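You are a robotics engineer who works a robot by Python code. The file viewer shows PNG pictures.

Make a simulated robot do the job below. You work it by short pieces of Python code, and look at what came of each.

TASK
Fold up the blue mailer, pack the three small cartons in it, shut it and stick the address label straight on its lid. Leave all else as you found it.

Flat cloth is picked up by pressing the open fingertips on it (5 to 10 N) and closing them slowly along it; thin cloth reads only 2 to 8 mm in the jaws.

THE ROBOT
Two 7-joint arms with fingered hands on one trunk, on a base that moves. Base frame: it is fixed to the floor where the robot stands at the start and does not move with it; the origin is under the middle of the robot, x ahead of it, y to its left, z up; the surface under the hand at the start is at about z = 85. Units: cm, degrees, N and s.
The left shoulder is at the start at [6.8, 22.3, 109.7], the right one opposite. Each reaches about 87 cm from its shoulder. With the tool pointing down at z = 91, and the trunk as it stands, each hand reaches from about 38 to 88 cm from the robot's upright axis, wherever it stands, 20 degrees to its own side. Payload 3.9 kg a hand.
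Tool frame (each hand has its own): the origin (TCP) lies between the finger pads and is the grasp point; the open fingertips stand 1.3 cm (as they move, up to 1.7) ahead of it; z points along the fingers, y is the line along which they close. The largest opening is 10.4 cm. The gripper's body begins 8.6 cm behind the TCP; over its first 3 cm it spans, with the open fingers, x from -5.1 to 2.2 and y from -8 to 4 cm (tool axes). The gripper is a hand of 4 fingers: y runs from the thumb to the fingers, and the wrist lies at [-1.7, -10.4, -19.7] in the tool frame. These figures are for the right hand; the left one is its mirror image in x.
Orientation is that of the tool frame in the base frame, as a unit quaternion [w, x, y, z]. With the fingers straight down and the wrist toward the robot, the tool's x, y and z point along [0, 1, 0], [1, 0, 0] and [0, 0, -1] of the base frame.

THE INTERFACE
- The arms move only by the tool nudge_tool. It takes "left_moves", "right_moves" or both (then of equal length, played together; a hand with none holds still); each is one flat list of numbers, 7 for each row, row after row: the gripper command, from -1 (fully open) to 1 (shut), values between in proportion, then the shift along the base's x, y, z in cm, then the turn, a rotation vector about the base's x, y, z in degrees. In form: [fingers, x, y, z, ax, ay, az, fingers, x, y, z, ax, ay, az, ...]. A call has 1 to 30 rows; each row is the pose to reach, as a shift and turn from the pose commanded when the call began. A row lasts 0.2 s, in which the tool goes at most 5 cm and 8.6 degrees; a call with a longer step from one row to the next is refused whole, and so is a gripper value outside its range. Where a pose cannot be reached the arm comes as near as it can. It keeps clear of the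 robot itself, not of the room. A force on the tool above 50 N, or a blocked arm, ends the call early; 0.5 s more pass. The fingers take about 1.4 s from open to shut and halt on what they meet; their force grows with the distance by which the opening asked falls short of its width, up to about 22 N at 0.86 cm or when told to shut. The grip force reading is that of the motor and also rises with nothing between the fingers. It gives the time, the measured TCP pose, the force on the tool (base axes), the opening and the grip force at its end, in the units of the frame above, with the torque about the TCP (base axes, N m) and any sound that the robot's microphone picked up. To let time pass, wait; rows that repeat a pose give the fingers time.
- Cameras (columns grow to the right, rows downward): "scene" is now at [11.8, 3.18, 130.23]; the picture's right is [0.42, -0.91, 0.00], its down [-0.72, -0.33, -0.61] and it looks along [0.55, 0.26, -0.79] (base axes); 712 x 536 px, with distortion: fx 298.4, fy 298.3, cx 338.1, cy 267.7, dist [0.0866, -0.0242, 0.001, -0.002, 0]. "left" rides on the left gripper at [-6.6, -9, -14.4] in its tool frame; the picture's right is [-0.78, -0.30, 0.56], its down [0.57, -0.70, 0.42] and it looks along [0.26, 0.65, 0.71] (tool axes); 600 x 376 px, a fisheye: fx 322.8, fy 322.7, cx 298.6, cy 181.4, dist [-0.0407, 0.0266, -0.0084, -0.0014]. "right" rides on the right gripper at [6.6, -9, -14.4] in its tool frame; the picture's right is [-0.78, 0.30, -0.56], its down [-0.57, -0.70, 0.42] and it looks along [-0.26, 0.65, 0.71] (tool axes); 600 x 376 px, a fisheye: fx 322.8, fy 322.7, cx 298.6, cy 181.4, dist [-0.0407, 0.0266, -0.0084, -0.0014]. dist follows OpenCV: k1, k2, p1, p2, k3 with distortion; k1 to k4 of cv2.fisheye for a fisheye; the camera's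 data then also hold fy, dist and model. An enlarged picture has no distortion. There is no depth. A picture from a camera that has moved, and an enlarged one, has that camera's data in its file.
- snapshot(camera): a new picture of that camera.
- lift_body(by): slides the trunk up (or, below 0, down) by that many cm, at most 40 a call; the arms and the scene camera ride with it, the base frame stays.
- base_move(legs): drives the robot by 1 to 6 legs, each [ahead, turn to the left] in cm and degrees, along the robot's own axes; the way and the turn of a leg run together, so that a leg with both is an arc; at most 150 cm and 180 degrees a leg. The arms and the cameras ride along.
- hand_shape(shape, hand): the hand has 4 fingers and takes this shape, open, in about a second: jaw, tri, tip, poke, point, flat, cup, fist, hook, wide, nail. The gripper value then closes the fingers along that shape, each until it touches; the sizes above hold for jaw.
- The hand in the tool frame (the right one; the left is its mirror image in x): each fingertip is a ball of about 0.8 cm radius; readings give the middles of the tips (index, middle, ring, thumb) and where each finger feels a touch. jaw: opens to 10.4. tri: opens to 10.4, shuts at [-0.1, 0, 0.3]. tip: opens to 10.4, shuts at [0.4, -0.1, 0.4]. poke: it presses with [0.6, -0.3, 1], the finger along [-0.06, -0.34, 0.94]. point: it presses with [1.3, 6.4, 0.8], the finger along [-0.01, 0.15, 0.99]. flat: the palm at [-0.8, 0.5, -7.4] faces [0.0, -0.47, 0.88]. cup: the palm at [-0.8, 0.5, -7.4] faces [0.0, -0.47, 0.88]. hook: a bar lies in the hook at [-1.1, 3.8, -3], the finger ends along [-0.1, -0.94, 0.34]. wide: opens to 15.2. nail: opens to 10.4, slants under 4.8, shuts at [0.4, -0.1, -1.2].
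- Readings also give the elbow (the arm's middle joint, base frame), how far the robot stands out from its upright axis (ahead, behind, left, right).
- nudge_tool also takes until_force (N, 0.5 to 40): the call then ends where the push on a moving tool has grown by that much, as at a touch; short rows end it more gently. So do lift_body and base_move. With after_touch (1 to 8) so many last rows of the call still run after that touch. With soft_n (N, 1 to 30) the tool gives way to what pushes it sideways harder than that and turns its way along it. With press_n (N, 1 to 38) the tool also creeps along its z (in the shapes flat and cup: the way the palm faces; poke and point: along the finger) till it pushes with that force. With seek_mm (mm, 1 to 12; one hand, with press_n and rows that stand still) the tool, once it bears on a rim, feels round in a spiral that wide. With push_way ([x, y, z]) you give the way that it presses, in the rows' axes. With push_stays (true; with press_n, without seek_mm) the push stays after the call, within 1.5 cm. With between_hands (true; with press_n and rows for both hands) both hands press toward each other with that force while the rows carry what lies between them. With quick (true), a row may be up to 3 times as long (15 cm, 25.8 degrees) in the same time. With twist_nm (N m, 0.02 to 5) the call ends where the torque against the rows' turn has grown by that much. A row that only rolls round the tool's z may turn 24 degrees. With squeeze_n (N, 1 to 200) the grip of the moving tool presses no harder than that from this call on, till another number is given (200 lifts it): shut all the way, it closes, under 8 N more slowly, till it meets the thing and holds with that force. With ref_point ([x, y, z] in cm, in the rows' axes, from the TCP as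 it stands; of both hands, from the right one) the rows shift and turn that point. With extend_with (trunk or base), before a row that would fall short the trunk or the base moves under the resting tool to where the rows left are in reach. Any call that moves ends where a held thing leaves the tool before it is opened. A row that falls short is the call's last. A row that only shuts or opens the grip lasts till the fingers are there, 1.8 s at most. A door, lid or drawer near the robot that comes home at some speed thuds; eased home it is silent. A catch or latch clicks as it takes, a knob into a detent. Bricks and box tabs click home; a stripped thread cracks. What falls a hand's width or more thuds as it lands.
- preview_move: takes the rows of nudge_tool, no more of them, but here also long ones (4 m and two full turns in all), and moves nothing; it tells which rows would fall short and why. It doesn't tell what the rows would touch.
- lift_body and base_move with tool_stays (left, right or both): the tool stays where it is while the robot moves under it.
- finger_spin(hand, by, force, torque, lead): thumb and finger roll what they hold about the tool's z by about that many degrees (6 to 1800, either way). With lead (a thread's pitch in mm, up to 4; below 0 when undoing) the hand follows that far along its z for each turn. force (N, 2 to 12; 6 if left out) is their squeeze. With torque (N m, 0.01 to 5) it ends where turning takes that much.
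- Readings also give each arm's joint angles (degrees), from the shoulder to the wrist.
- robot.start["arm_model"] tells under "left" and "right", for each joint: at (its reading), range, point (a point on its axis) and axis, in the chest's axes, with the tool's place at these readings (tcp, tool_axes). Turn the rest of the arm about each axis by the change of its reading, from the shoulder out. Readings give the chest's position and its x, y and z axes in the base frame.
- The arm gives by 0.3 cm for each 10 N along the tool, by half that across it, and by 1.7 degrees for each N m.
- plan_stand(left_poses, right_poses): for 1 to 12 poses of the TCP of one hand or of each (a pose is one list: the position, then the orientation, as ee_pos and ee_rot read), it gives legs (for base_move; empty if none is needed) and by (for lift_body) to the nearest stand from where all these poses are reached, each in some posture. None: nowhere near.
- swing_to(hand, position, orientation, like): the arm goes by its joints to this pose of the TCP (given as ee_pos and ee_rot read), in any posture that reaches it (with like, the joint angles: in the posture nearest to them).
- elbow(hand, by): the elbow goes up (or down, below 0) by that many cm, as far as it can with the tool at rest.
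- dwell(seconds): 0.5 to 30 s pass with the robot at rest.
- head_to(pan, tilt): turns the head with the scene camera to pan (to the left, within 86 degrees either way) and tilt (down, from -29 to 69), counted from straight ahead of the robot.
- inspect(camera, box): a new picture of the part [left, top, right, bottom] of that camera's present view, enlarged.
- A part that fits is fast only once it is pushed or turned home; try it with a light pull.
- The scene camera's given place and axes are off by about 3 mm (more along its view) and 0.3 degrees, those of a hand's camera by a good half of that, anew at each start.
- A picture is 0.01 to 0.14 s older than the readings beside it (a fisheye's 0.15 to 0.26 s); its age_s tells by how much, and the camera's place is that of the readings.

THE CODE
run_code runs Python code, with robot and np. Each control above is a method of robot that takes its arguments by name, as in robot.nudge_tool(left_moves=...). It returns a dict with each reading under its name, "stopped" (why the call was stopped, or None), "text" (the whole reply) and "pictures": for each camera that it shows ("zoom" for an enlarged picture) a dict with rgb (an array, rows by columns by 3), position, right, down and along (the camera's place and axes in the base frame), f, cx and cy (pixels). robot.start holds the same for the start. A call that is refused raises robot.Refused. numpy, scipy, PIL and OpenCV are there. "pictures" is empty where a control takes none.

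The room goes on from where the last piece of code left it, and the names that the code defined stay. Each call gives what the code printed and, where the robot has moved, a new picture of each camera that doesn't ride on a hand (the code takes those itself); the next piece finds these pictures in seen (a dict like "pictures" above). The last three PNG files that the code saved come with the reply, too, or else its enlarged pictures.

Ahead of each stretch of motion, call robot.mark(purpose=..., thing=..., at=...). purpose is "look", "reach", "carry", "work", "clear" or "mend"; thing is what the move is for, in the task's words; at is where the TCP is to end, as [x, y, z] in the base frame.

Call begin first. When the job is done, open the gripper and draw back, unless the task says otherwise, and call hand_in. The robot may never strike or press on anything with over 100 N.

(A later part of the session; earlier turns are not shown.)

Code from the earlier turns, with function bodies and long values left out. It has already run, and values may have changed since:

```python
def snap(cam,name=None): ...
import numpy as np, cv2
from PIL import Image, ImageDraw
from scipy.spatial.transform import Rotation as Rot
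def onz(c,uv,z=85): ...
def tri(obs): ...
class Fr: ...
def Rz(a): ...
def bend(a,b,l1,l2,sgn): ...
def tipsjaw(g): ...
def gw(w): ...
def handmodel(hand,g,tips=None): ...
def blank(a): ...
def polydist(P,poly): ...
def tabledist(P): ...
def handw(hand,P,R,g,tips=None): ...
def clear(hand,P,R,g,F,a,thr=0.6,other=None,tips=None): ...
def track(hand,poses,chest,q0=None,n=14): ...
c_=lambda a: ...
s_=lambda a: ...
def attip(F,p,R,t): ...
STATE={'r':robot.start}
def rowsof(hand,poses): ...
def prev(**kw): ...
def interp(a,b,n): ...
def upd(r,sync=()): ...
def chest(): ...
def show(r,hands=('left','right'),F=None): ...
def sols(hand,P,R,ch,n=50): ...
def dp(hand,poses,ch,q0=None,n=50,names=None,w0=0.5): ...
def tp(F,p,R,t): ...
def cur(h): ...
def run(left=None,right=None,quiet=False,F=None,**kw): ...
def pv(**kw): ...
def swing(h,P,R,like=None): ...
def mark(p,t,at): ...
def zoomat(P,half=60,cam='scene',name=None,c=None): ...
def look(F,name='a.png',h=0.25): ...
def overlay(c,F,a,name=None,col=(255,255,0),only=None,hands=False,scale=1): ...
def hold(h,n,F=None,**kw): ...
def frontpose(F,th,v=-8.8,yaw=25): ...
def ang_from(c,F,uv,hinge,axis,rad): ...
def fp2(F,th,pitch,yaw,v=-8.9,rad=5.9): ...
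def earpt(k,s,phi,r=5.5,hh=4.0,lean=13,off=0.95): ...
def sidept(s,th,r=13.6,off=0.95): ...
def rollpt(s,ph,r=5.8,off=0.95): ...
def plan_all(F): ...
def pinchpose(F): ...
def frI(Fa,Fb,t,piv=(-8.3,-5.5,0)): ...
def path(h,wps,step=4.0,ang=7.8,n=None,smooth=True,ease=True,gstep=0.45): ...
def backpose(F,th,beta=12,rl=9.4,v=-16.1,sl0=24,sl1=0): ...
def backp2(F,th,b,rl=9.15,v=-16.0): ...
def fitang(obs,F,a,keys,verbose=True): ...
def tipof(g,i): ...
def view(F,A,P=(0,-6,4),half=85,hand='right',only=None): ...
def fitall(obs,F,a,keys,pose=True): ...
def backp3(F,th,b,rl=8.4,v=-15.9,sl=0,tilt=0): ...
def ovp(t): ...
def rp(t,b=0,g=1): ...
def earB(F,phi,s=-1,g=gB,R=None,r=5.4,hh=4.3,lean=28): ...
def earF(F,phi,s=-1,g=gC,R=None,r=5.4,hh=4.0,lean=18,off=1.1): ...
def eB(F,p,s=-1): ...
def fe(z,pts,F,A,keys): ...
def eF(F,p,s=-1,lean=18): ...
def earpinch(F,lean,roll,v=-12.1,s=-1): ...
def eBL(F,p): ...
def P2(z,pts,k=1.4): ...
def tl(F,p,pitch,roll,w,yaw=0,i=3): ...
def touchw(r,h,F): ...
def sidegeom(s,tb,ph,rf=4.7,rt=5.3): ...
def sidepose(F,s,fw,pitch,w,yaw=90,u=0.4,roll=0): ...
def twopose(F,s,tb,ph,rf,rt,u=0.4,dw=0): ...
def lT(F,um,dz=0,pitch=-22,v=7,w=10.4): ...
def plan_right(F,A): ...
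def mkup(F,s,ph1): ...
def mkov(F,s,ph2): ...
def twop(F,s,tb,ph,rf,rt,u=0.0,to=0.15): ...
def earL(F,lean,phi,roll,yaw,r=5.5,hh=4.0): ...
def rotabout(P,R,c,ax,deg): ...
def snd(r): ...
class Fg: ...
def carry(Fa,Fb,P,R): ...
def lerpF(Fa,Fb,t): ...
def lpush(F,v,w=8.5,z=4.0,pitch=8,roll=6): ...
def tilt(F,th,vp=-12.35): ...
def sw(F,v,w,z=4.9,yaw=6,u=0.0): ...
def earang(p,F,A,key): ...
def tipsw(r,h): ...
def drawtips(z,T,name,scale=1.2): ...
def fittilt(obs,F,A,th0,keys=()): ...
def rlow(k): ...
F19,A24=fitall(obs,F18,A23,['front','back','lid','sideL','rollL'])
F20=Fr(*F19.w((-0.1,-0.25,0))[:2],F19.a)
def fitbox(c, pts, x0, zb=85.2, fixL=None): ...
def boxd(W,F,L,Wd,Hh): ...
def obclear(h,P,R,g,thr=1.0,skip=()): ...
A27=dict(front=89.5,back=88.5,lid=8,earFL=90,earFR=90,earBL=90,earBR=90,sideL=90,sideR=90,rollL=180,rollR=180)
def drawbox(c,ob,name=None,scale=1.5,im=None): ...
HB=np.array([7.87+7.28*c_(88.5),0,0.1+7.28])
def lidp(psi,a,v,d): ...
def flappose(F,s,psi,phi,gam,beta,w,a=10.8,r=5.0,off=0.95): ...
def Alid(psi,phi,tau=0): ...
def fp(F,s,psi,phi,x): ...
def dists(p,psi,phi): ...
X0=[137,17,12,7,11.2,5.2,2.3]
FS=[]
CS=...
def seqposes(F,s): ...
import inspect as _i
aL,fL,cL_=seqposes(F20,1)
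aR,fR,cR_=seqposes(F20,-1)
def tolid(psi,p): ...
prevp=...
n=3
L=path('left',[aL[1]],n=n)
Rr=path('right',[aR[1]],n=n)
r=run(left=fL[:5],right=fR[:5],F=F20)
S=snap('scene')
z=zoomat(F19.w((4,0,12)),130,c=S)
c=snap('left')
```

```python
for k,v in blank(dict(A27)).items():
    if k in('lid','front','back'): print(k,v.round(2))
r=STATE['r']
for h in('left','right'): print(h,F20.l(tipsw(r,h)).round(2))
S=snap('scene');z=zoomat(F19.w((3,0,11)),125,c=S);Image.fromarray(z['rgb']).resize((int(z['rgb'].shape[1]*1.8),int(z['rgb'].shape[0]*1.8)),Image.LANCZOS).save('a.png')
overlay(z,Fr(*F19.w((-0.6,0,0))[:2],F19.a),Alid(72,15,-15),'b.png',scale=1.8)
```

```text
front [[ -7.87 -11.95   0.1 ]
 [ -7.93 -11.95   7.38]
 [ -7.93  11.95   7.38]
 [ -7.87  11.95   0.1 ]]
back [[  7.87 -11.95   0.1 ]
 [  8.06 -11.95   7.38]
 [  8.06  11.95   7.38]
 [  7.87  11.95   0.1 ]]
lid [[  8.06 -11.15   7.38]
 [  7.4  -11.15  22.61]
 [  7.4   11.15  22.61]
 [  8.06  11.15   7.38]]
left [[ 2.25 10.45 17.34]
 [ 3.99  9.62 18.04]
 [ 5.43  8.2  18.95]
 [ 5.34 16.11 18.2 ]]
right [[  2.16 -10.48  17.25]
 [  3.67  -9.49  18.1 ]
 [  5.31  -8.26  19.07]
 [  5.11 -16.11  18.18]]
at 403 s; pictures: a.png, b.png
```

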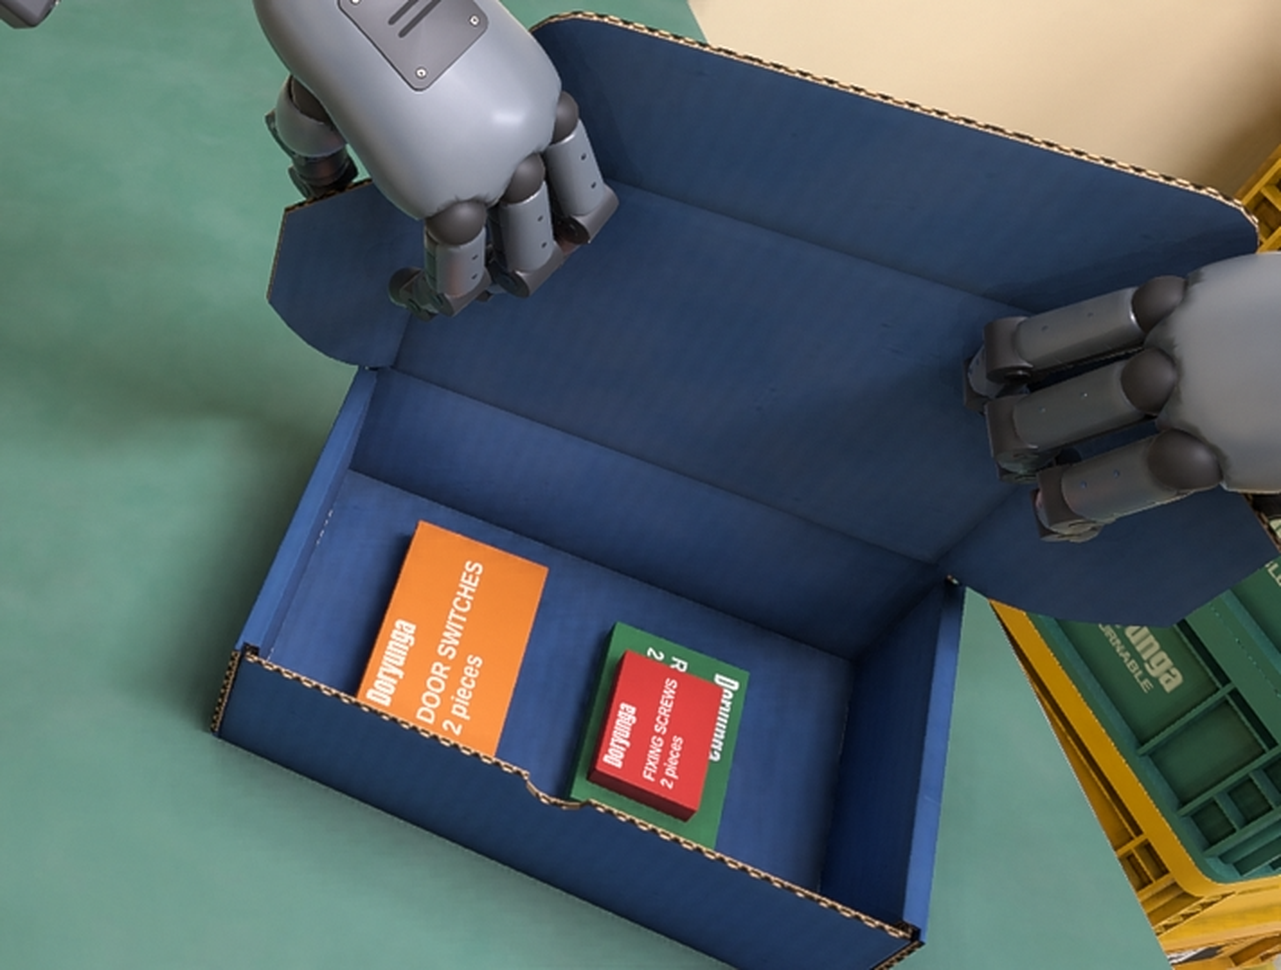

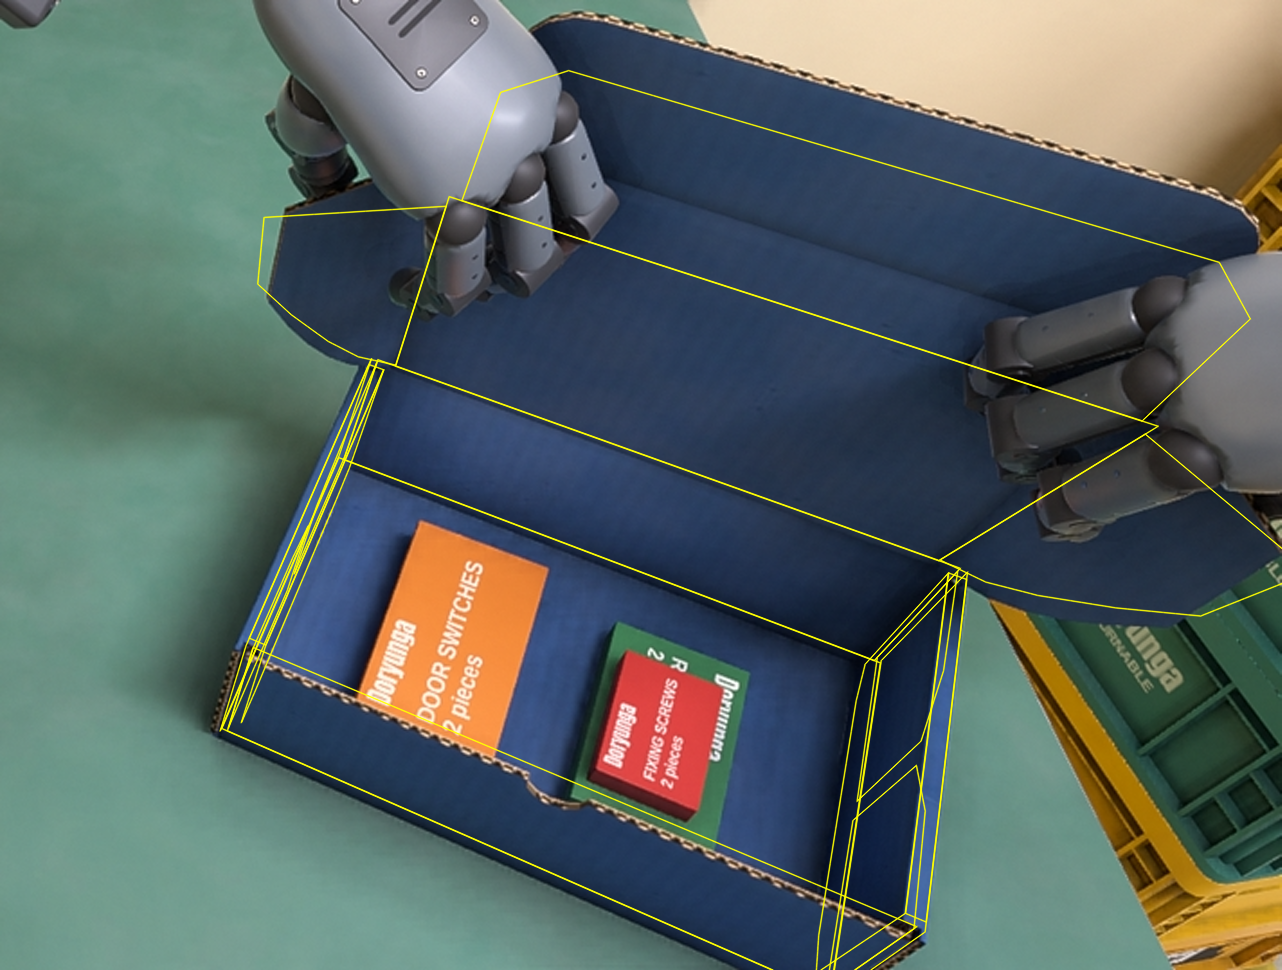

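```python
b0=blank({})
for k in('front','lid','flapL','flapR','tuck'): print(k,b0[k][:,:2].round(2).tolist())
fl=b0['flapL'][:,:2];fr=b0['flapR'][:,:2];tk=b0['tuck'][:,:2];fo=b0['front'][:,:2];li=b0['lid'][:,:2]
pts=[((247,646),'front',fo[2]),((915,930),'front',fo[1]),((286,210),'flapL',fl[5]),((268,297),'flapL',fl[4]),((1176,627),'flapR',fr[4]),((1279,548),'flapR',fr[5]),((575,13),'tuck',tk[3]),((1225,195),'tuck',tk[2]),((393,368),'lid',li[3]),((940,563),'lid',li[0])]
Fx,Ax=fitall(P2(z,pts,1.8),F19,Alid(80,20,-15),['lid','flapL','flapR','tuck'])
overlay(z,Fx,Ax,'b.png',scale=1.8);print(180-88.5-Ax['lid'])
```

```text
front [[-7.87, -11.95], [-15.15, -11.95], [-15.15, 11.95], [-7.87, 11.95]]
lid [[15.15, -11.15], [30.4, -11.15], [30.4, 11.15], [15.15, 11.15]]
flapL [[15.25, 11.15], [15.7, 12.8], [17.0, 14.2], [19.3, 15.9], [21.9, 17.4], [27.6, 17.4], [29.7, 11.15]]
flapR [[15.25, -11.15], [15.7, -12.8], [17.0, -14.2], [19.3, -15.9], [21.9, -17.4], [27.6, -17.4], [29.7, -11.15]]
tuck [[30.4, -10.7], [35.5, -10.7], [37.1, -9.0], [37.1, 9.0], [35.5, 10.7], [30.4, 10.7]]
F [50.11 -9.42] -4.87 {'lid': np.float64(9.1), 'flapL': np.float64(33.7), 'flapR': np.float64(35.2), 'tuck': np.float64(-1.0)} res [0, 1, -2, -1, 0, 0, 0, 0, -3, -3, 2, 1, 6, 1, 1, 1, -1, -1, -3, 0]
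82.43988963958506
at 403 s; pictures: b.png
```

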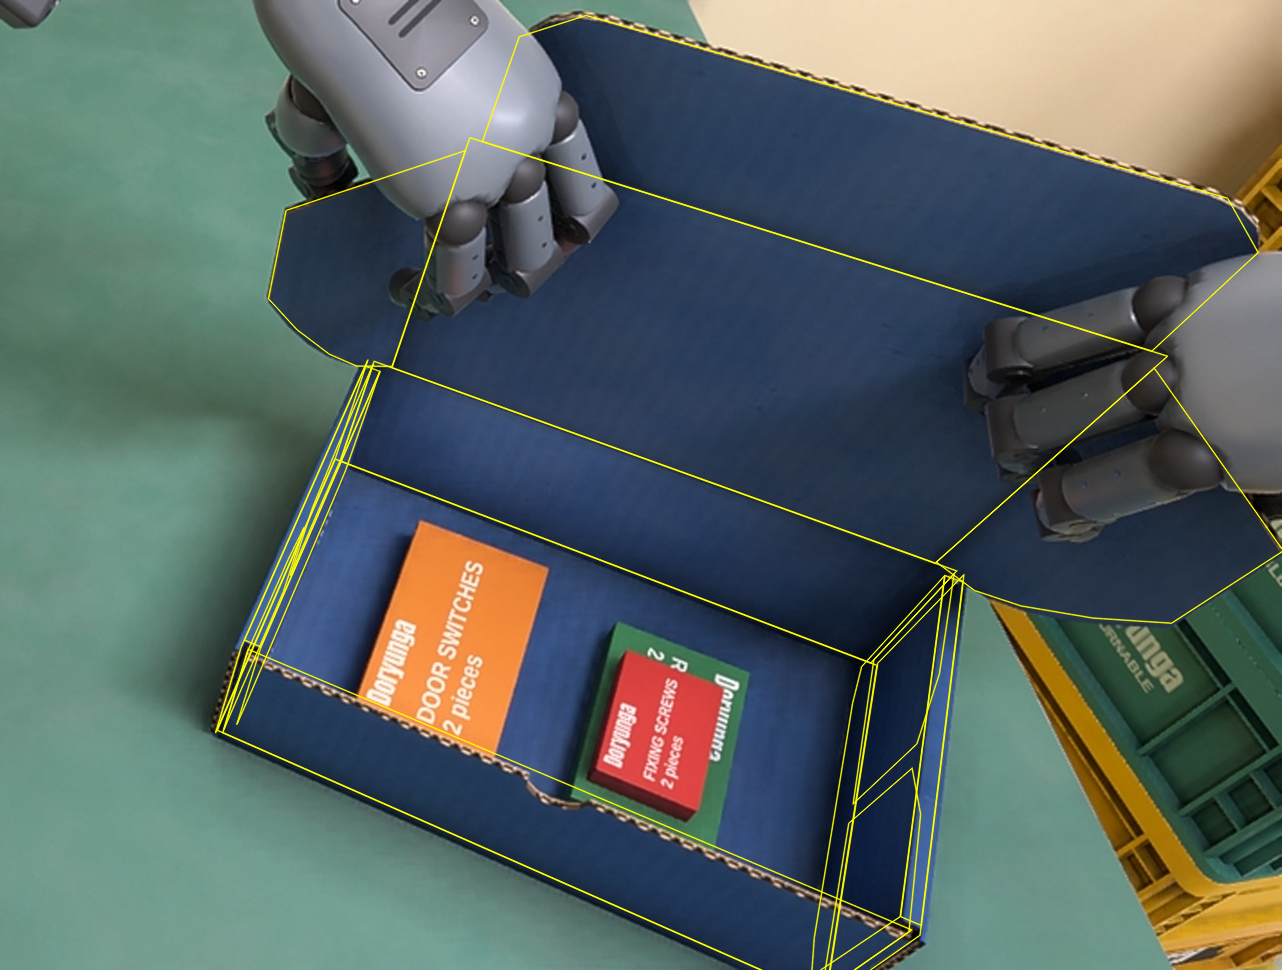

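```python
F21=Fx;F22=Fr(Fx.o[0]-0.1,Fx.o[1]-0.25,Fx.a)
r=run(left=fL[5:],right=fR[5:],F=F22,squeeze_n=18)
for h in('left','right'): print(h,F22.l(tipsw(r,h)).round(2))
def look3(Fc,Fk,A,P=(3,0,11),half=125,k=1.8,ov=True):
    S=snap('scene');z=zoomat(Fc.w(P),half,c=S)
    if ov: overlay(z,Fc,A,'a.png',scale=k)
    else: Image.fromarray(z['rgb']).resize((int(z['rgb'].shape[1]*k),int(z['rgb'].shape[0]*k)),Image.LANCZOS).save('a.png')
    cr=snap('right');overlay(cr,Fk,A,'b.png',scale=1.5)
    cl=snap('left');overlay(cl,Fk,A,'c.png',scale=1.5)
    return z,cr,cl
z,cr,cl=look3(F21,F22,Alid(85,90))
```

```text
t 404.1 stopped None {}
left pos [54.76, 0.68, 103.43] [ 3.85 10.71 18.43] err [-0.03  0.04  0.14] aerr 0.4 F [-0.4, 1.2, -0.4] w 1.08 gf 17.7 q [96, 60, -106, 98, -48, 28, 108] {'left_touch': [[-0.69, -0.19, 0.2], [1.06, -0.15, 0.04], [3.7, 2.7, 0.78], [0.05, -0.48, 0.01]]}
right pos [52.93, -20.85, 103.36] [  3.86 -10.9   18.36] err [-0.05  0.02  0.07] aerr 0.4 F [0.4, -0.6, -1.8] w 0.98 gf 17.8 q [19, 63, -12, 124, 85, -70, -49] {'right_touch': [[0.74, -0.16, 0.03], [-1.09, -0.13, 0.06], [-3.68, 2.63, 0.79], [-0.24, -0.56, 0.02]]}
left [[ 3.25 10.33 17.98]
 [ 4.99 10.18 18.6 ]
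 [ 6.79  7.86 19.59]
 [ 3.96 11.72 18.43]]
right [[  3.25 -10.53  17.99]
 [  4.95 -10.38  18.63]
 [  6.87  -8.21  19.44]
 [  4.1  -11.95  18.5 ]]
at 404 s; pictures: scene, a.png, b.png, c.png
```

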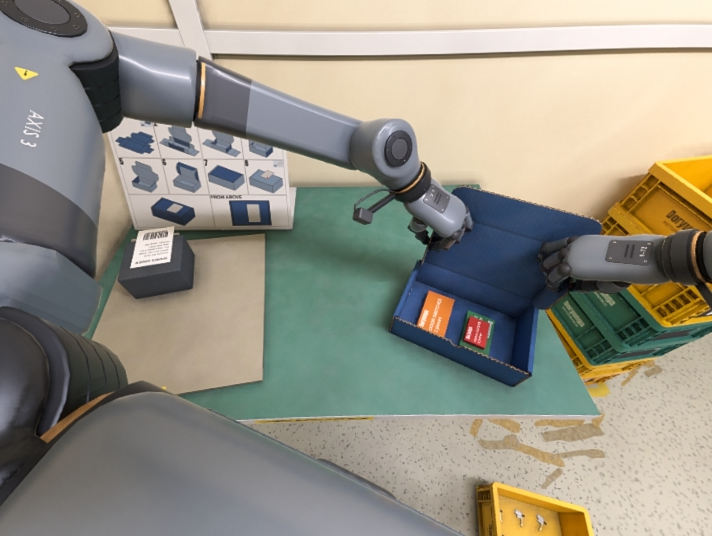

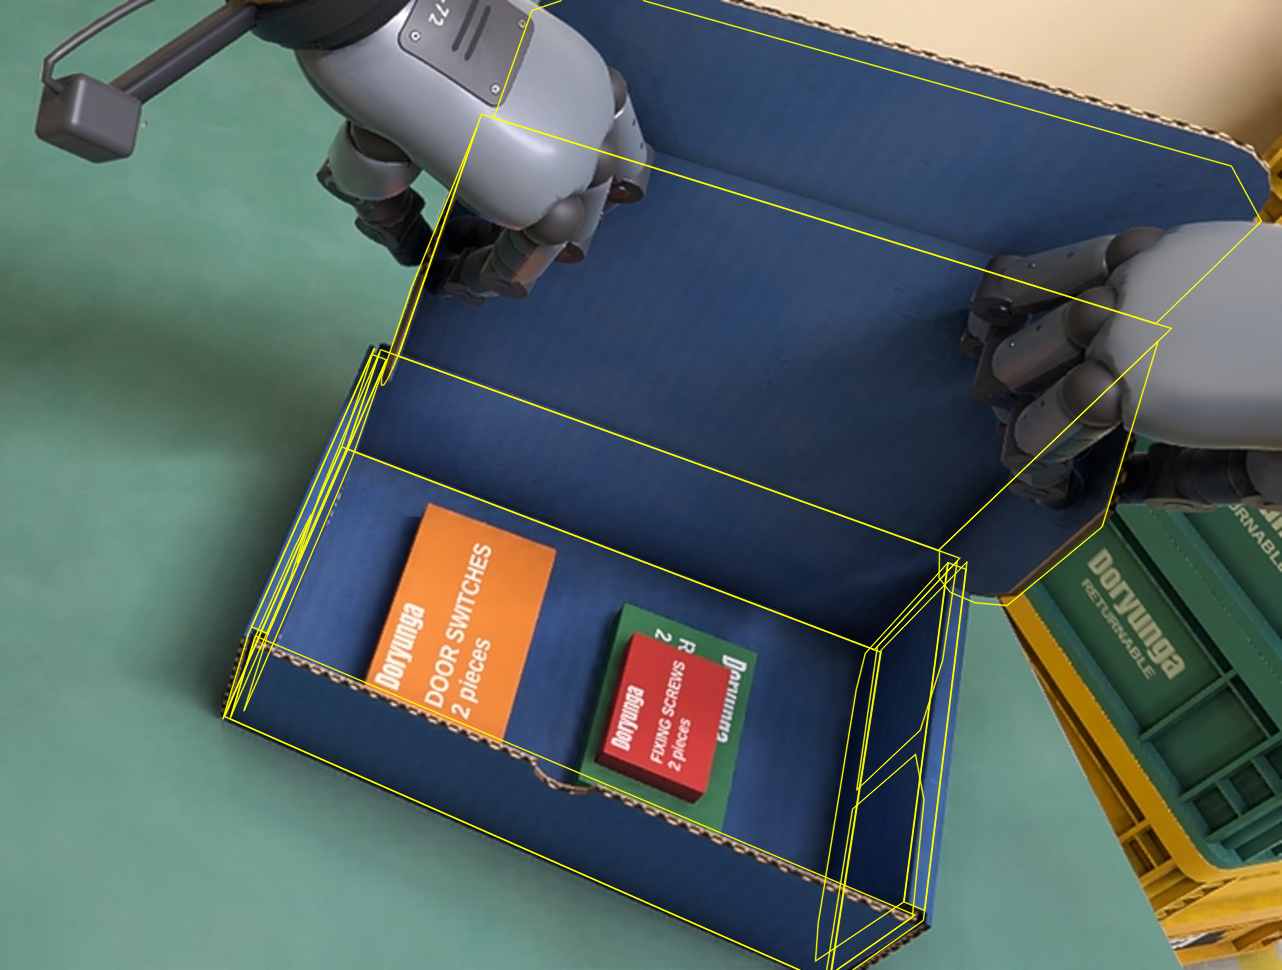

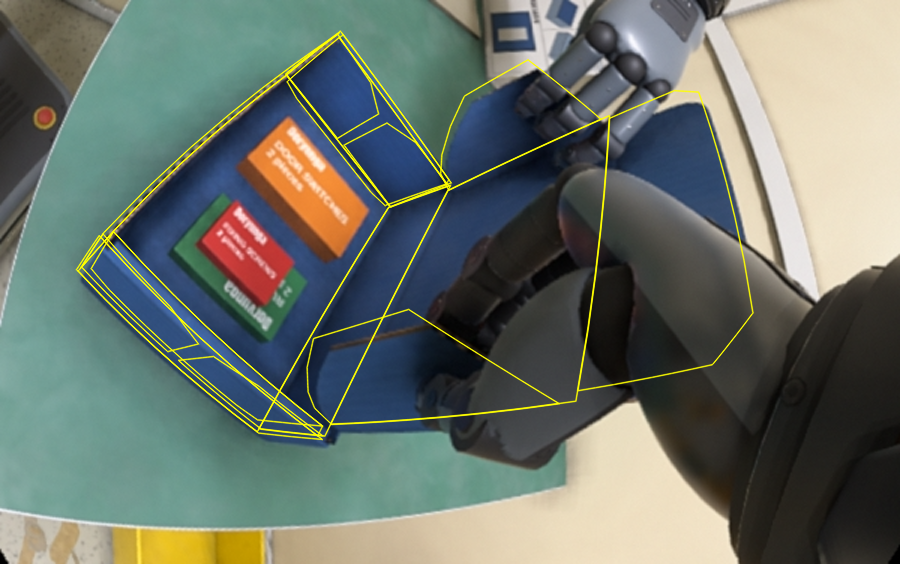

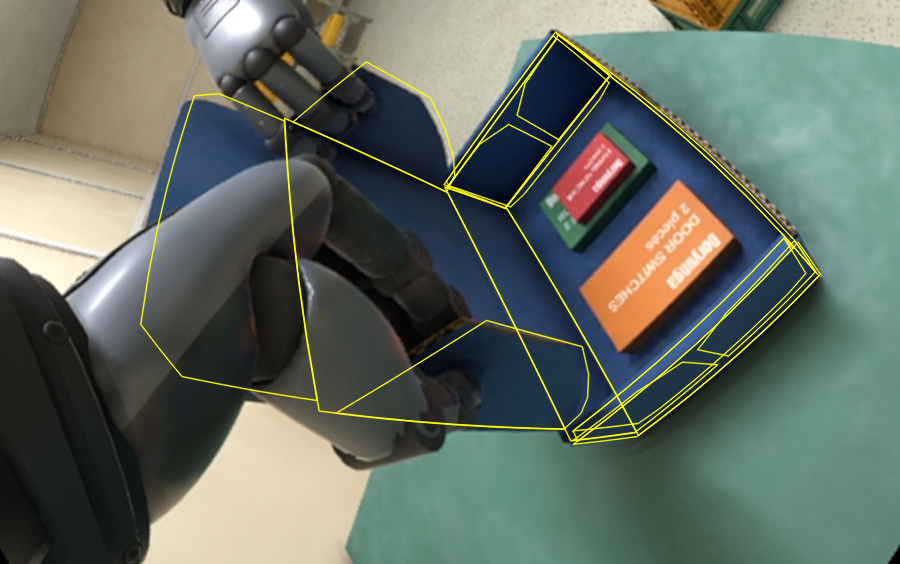

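```python
Image.fromarray(z['rgb']).resize((int(z['rgb'].shape[1]*1.8),int(z['rgb'].shape[0]*1.8)),Image.LANCZOS).save('a.png')
zr=zoomat(F22.w((4.5,-11.3,10)),75,cam='right',c=cr,name='b.png')
zl=zoomat(F22.w((4.5,11.3,10)),75,cam='left',c=cl,name='c.png')
print(zr['rgb'].shape, F22.l(np.array(cr['position'])),F22.l(np.array(cl['position'])),F22.l(np.array(S['position'])))
```

```text
(600, 600, 3) [ -6.93336768 -20.01530108  29.54      ] [-7.19269972 19.62603148 29.53      ] [-38.92002656   9.1823333   60.32      ]
at 404 s; pictures: a.png, b.png, c.png
```

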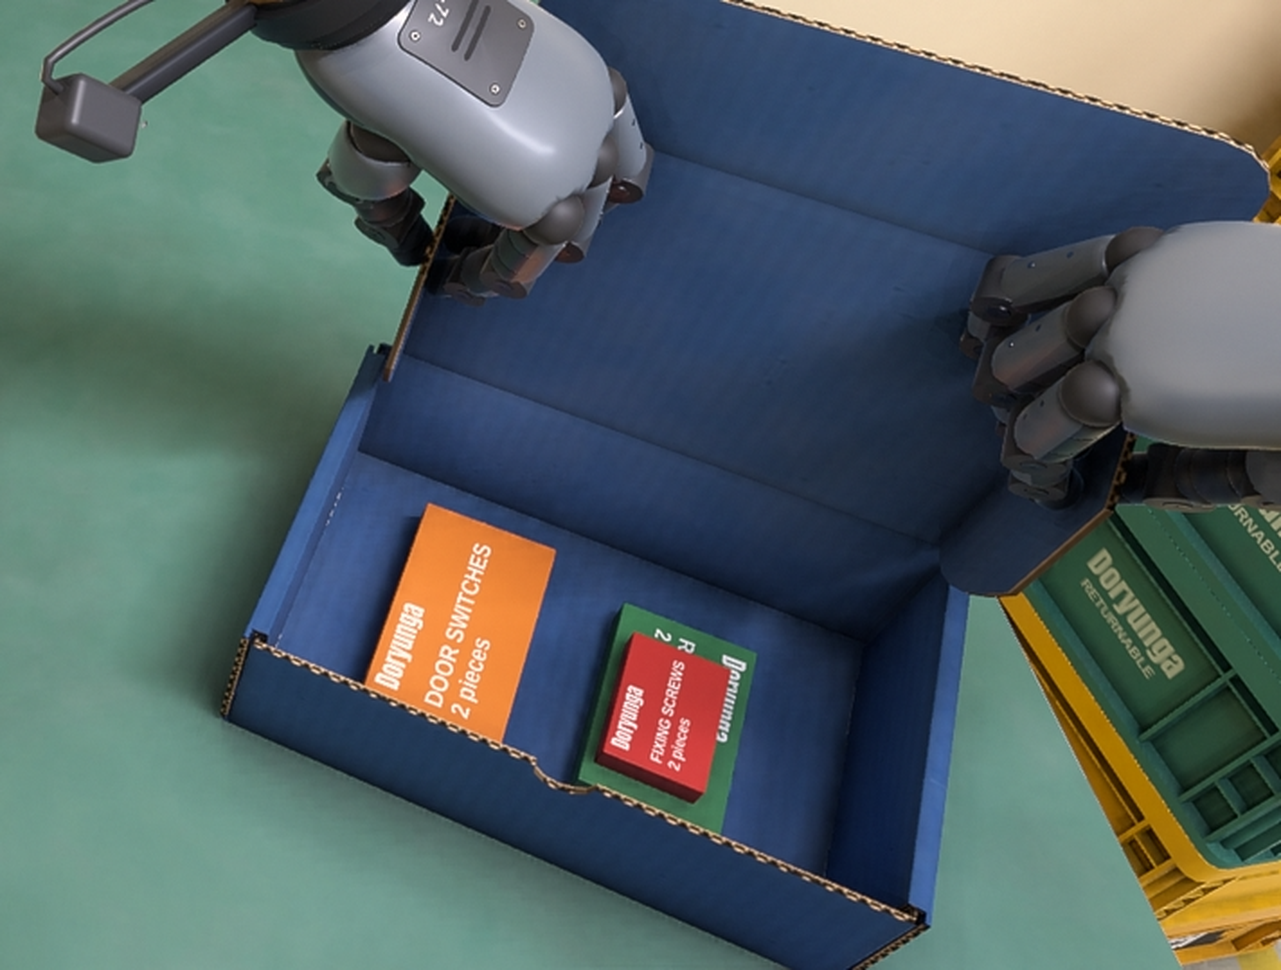

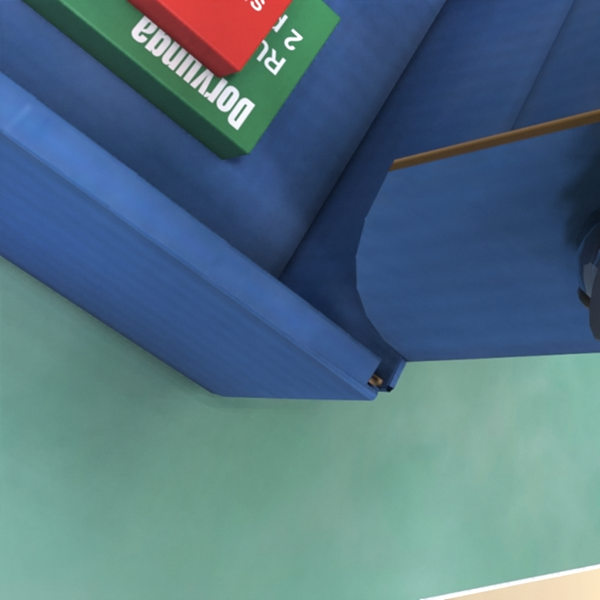

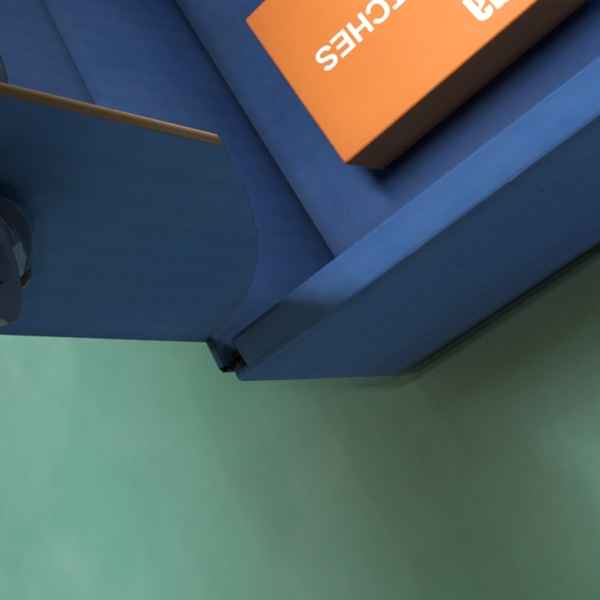

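```python
pR=tri([(z,(1018/1.8,590/1.8)),(zr,(392,166))]);pL=tri([(z,(388/1.8,378/1.8)),(zl,(221,139))])
print(pR,pL)
for p in (pR,pL):
    p=p[0] if isinstance(p,tuple) else p
    print(F22.l(p).round(2))
for nm,c,pp in(('R',zr,[(381,361),(200,218),(2,74)]),('L',zl,[(233,340),(400,203),(598,58)]),('sL',z,[(383/1.8,355/1.8),(268/1.8,632/1.8)]),('sR',z,[(948/1.8,590/1.8),(908/1.8,905/1.8)])):
    print(nm,[F22.l(onz(c,q,85+7.55)).round(2).tolist() for q in pp])
# corner of each flap seen by the other hand
for nm,c,s in(('r',cr,1),('l',cl,-1)):
    zoomat(F22.w((4.5,s*11.3,11)),45,cam='right' if nm=='r' else 'left',c=c,name='b.png' if nm=='r' else 'c.png')
```

```text
(array([ 51.10365266, -20.91611168,  98.86976869]), [0.07678946963139179, 0.07678946963139921]) (array([52.21398052,  1.22495355, 99.09438831]), [0.22732356848120752, 0.22732356848119942])
[  2.05 -11.12  13.87]
[ 1.27 11.04 14.09]
R [[[8.27, -11.62, 7.55]], [[2.24, -11.56, 7.55]], [[-2.81, -11.71, 7.55]]]
L [[[7.75, 11.43, 7.55]], [[2.13, 11.28, 7.55]], [[-2.96, 11.4, 7.55]]]
sL [[[7.79, 11.97, 7.55]], [[-7.54, 11.79, 7.55]]]
sR [[[6.27, -11.42, 7.55]], [[-7.66, -11.43, 7.55]]]
at 404 s; pictures: b.png, c.png
```

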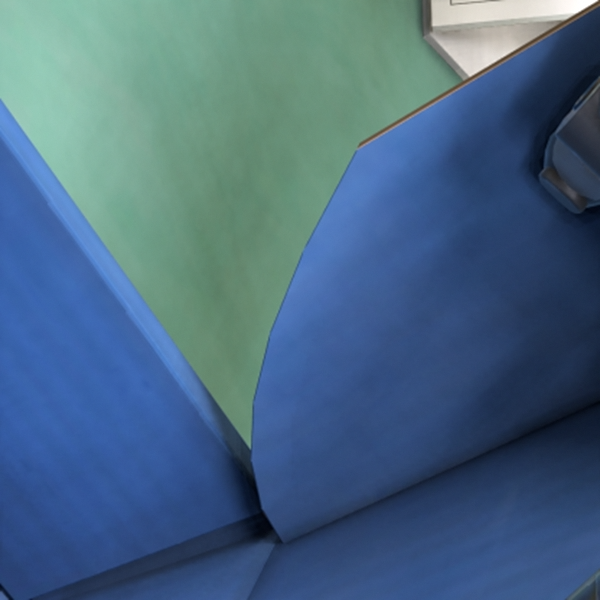

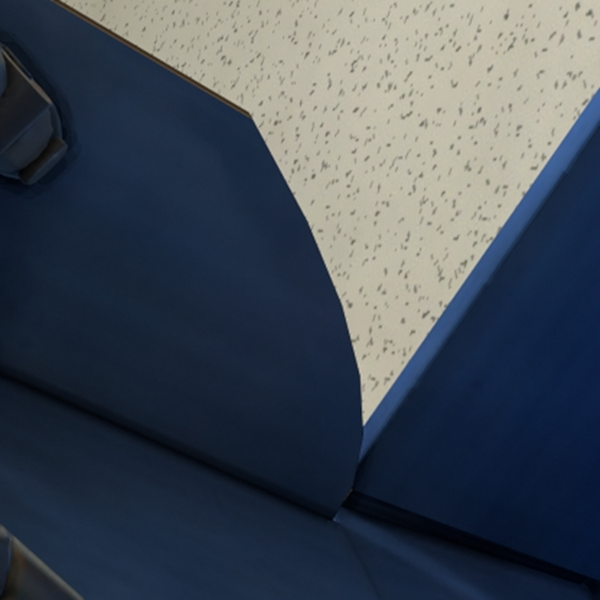

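```python
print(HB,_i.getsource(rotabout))
P0={h:cur(h) for h in('left','right')}
th0={h:tipsw(STATE['r'],h)[3] for h in('left','right')}
def lidpose(h,dpsi,dbeta,inw,g=None):
    P,R,g0=P0[h];s=1 if h=='left' else -1
    ax=F22.R@[0,1,0]
    P,R=rotabout(P,R,th0[h],ax,dbeta)[:2]
    P,R=rotabout(P,R,F22.w(HB),ax,-dpsi)[:2]
    return P-F22.R@[0,s*inw,0],R,(g0 if g is None else g)
seq=[(3,0.5,0.1),(9,1,0.15),(16,2,0.15),(22,3,0.15),(29,4,0.15),(36,5,0.15),(42,6,0.15),(46,6,0.15)]
tl=[lidpose('left',*q) for q in seq];tr=[lidpose('right',*q) for q in seq]
for q,p in zip(seq,tr): print(q,F22.l(p[0]).round(1),(F22.R.T@p[1][:,2]).round(2),clear('right',p[0],p[1],p[2],F22,Alid(87-q[0],91),0.3))
pv(left=tl,right=tr)
print(cur('left')[2])
```

```text
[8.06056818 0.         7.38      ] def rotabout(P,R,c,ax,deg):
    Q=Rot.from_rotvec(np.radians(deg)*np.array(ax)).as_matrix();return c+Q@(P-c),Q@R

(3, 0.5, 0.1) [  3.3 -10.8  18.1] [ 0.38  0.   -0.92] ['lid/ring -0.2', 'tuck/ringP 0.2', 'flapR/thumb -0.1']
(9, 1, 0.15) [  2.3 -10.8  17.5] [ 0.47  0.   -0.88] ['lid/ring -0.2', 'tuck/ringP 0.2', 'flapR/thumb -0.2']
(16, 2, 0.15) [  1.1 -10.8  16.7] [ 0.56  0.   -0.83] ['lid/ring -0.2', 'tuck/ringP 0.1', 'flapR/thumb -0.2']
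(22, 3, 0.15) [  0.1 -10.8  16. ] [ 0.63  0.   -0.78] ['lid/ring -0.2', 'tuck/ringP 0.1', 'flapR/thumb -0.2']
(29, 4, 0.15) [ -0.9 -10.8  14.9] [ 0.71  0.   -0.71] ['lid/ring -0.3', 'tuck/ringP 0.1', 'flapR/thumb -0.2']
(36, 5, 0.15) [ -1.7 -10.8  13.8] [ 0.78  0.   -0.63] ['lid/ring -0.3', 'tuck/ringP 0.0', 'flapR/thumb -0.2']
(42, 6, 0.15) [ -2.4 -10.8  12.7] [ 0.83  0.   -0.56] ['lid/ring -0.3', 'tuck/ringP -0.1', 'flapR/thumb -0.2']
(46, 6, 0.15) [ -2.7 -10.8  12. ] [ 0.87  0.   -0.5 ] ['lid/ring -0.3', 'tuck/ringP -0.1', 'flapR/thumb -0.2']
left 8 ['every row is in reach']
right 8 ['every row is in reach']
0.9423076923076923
at 404 s; pictures: scene
```

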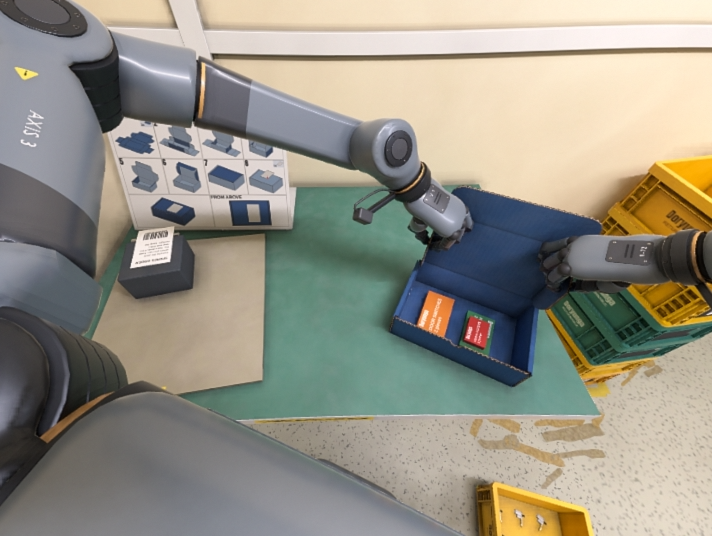

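```python
seq=[(3,0.3,0.1),(9,0.6,0.15),(16,1,0.15),(22,1.5,0.15),(29,2,0.15),(36,2.5,0.15),(42,3,0.15),(46,3,0.15)]
tl=[lidpose('left',*q) for q in seq];tr=[lidpose('right',*q) for q in seq]
pv(left=tl,right=tr)
mark('work','shut the lid with its side flaps inside the walls',tr[-1][0])
r=run(left=tl[:4],right=tr[:4],F=F22)
z,cr,cl=look3(F21,F22,Alid(65,91),ov=False)
zr=zoomat(F22.w((4,-11.3,9)),75,cam='right',c=cr,name='b.png')
zl=zoomat(F22.w((4,11.3,9)),75,cam='left',c=cl,name='c.png')
```

```text
left 8 ['every row is in reach']
right 8 ['every row is in reach']
t 405.6 stopped None {}
left pos [50.99, 0.61, 101.15] [ 0.1  10.32 16.15] err [-0.01 -0.2   0.21] aerr 0.2 F [0.7, 2.4, 1.7] w 0.59 gf 7.1 q [124, 51, -142, 116, -60, -16, 124] {'left_touch': [[-0.68, -0.49, 0.22], None, [3.82, 2.47, 0.33], [-0.12, -0.74, 0.18]]}
right pos [49.23, -20.46, 101.27] [  0.14 -10.82  16.27] err [ 0.01 -0.06  0.32] aerr 0.6 F [-1.7, -3.4, 3.4] w 0.2 gf 2.5 q [-7, 63, -7, 141, 60, -49, -53] {'right_touch': [[0.65, -0.5, 0.32], None, [-3.77, 2.48, 0.32], [-0.03, -0.72, 0.15]]}
at 406 s; pictures: scene, a.png, b.png, c.png
```

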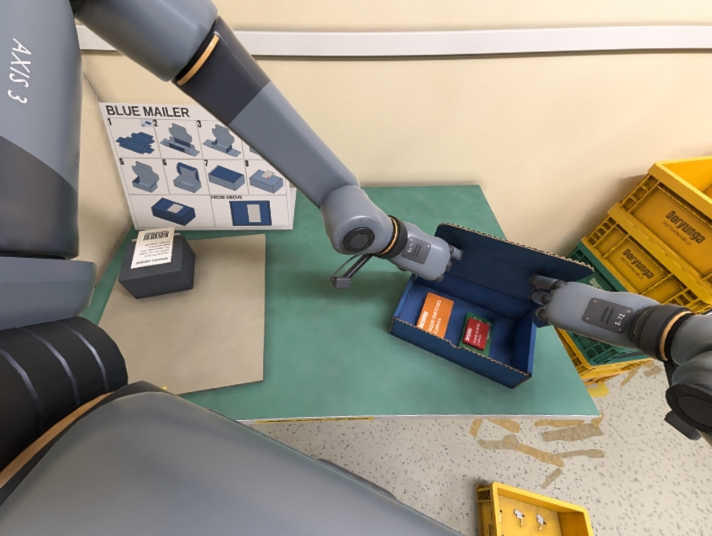

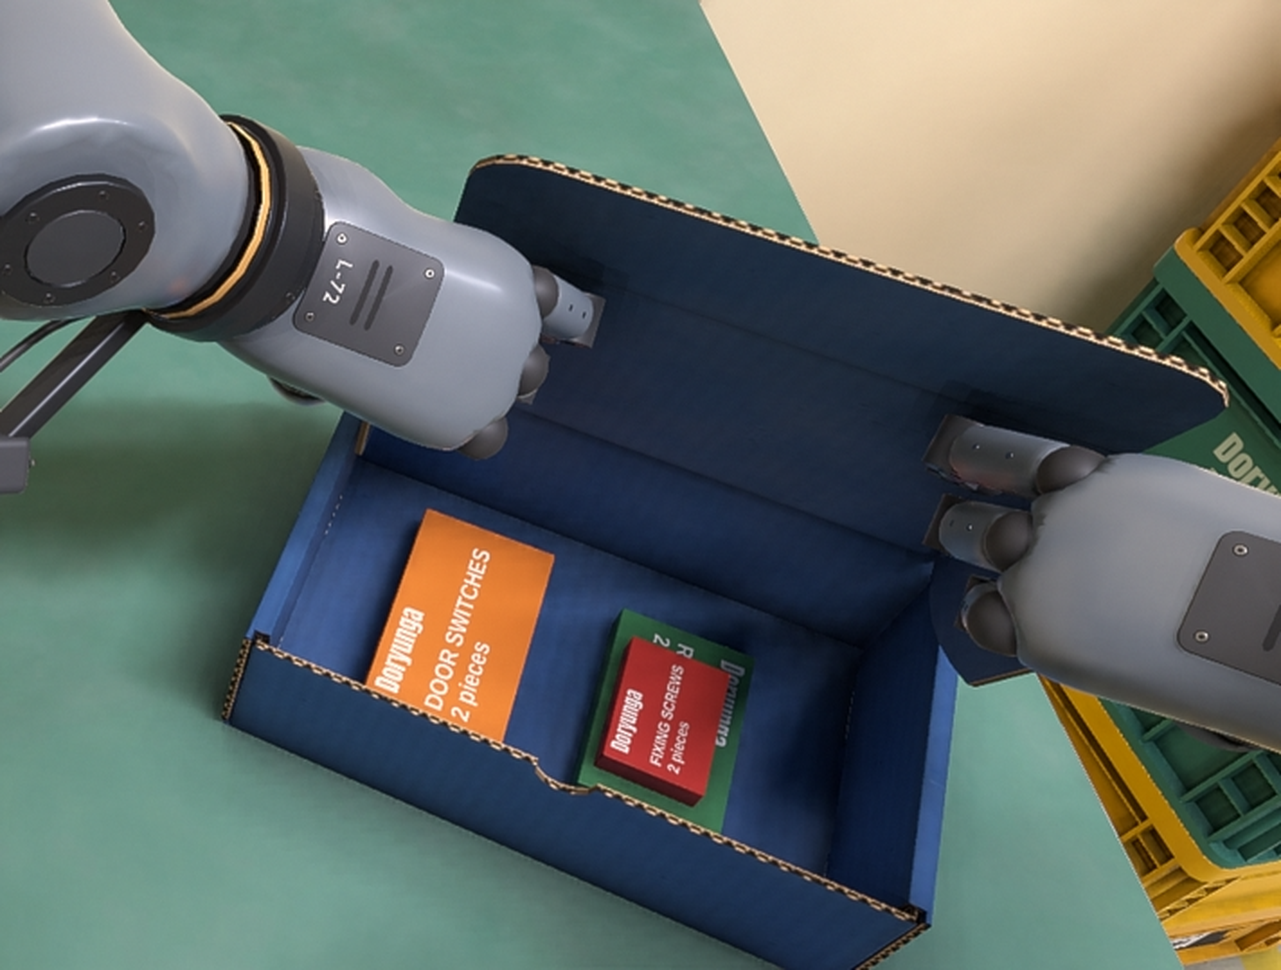

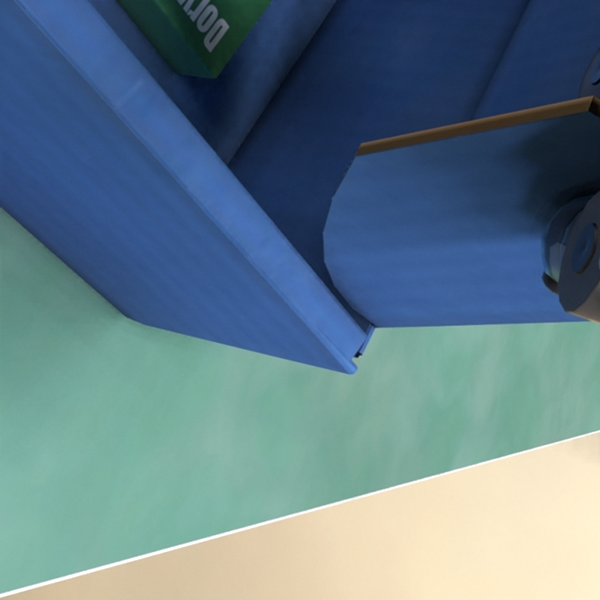

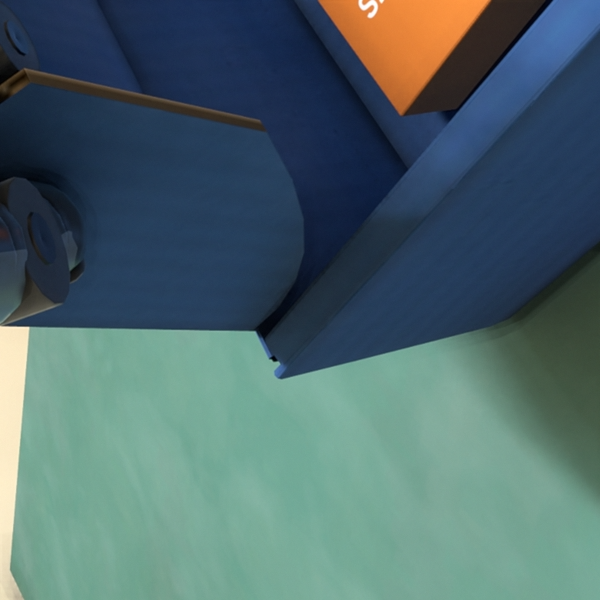

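```python
pts=[((247,636),'front',fo[2]),((922,915),'front',fo[1]),((505,156),'tuck',tk[3]),((1200,372),'tuck',tk[2]),((973,684),'flapR',fr[4]),((359,452),'flapL',fl[4])]
obs=P2(z,pts,1.8)
Fx,Ax=fitall(obs,F21,Alid(68,91,0),['lid','tuck']);print('psi',180-88.5-Ax['lid'])
for nm,o in(('R',[(z,(973/1.8,684/1.8)),(zr,(357,152))]),('L',[(z,(359/1.8,452/1.8)),(zl,(263,126))])):
    p=F22.l(tri(o)[0]);print(nm,p.round(2),'psi',np.degrees(np.arctan2(p[2]-7.38,8.06-p[0])+np.arctan2(6.25,6.65)),np.hypot(p[2]-7.38,8.06-p[0]))
overlay(z,Fx,Ax,'a.png',scale=1.8)
psi=180-88.5-Ax['lid']
for h in('left','right'): print(h,[tolid(psi,t).round(1).tolist() for t in F22.l(tipsw(r,h))])
overlay(cr,F22,Ax,'b.png',scale=1.5);overlay(cl,F22,Ax,'c.png',scale=1.5)
```

```text
F [49.79 -9.31] -4.73 {'lid': np.float64(24.6), 'tuck': np.float64(-0.1)} res [4, 3, -4, 3, 13, 4, -6, -1, -6, -3, -1, -1]
psi 66.91626127221961
R [ -0.35 -11.18  11.17] psi 67.46484240038652 9.22049047008598
L [-0.94 11.23 11.38] psi 67.17729257194542 9.852825678950987
left [[10.8, 10.1, 4.4], [11.4, 9.9, 2.7], [12.2, 7.8, 0.8], [10.9, 11.8, 3.9]]
right [[10.8, -10.6, 4.4], [11.2, -10.5, 2.6], [12.2, -8.3, 0.8], [11.1, -12.2, 3.7]]
at 406 s; pictures: a.png, b.png, c.png
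```

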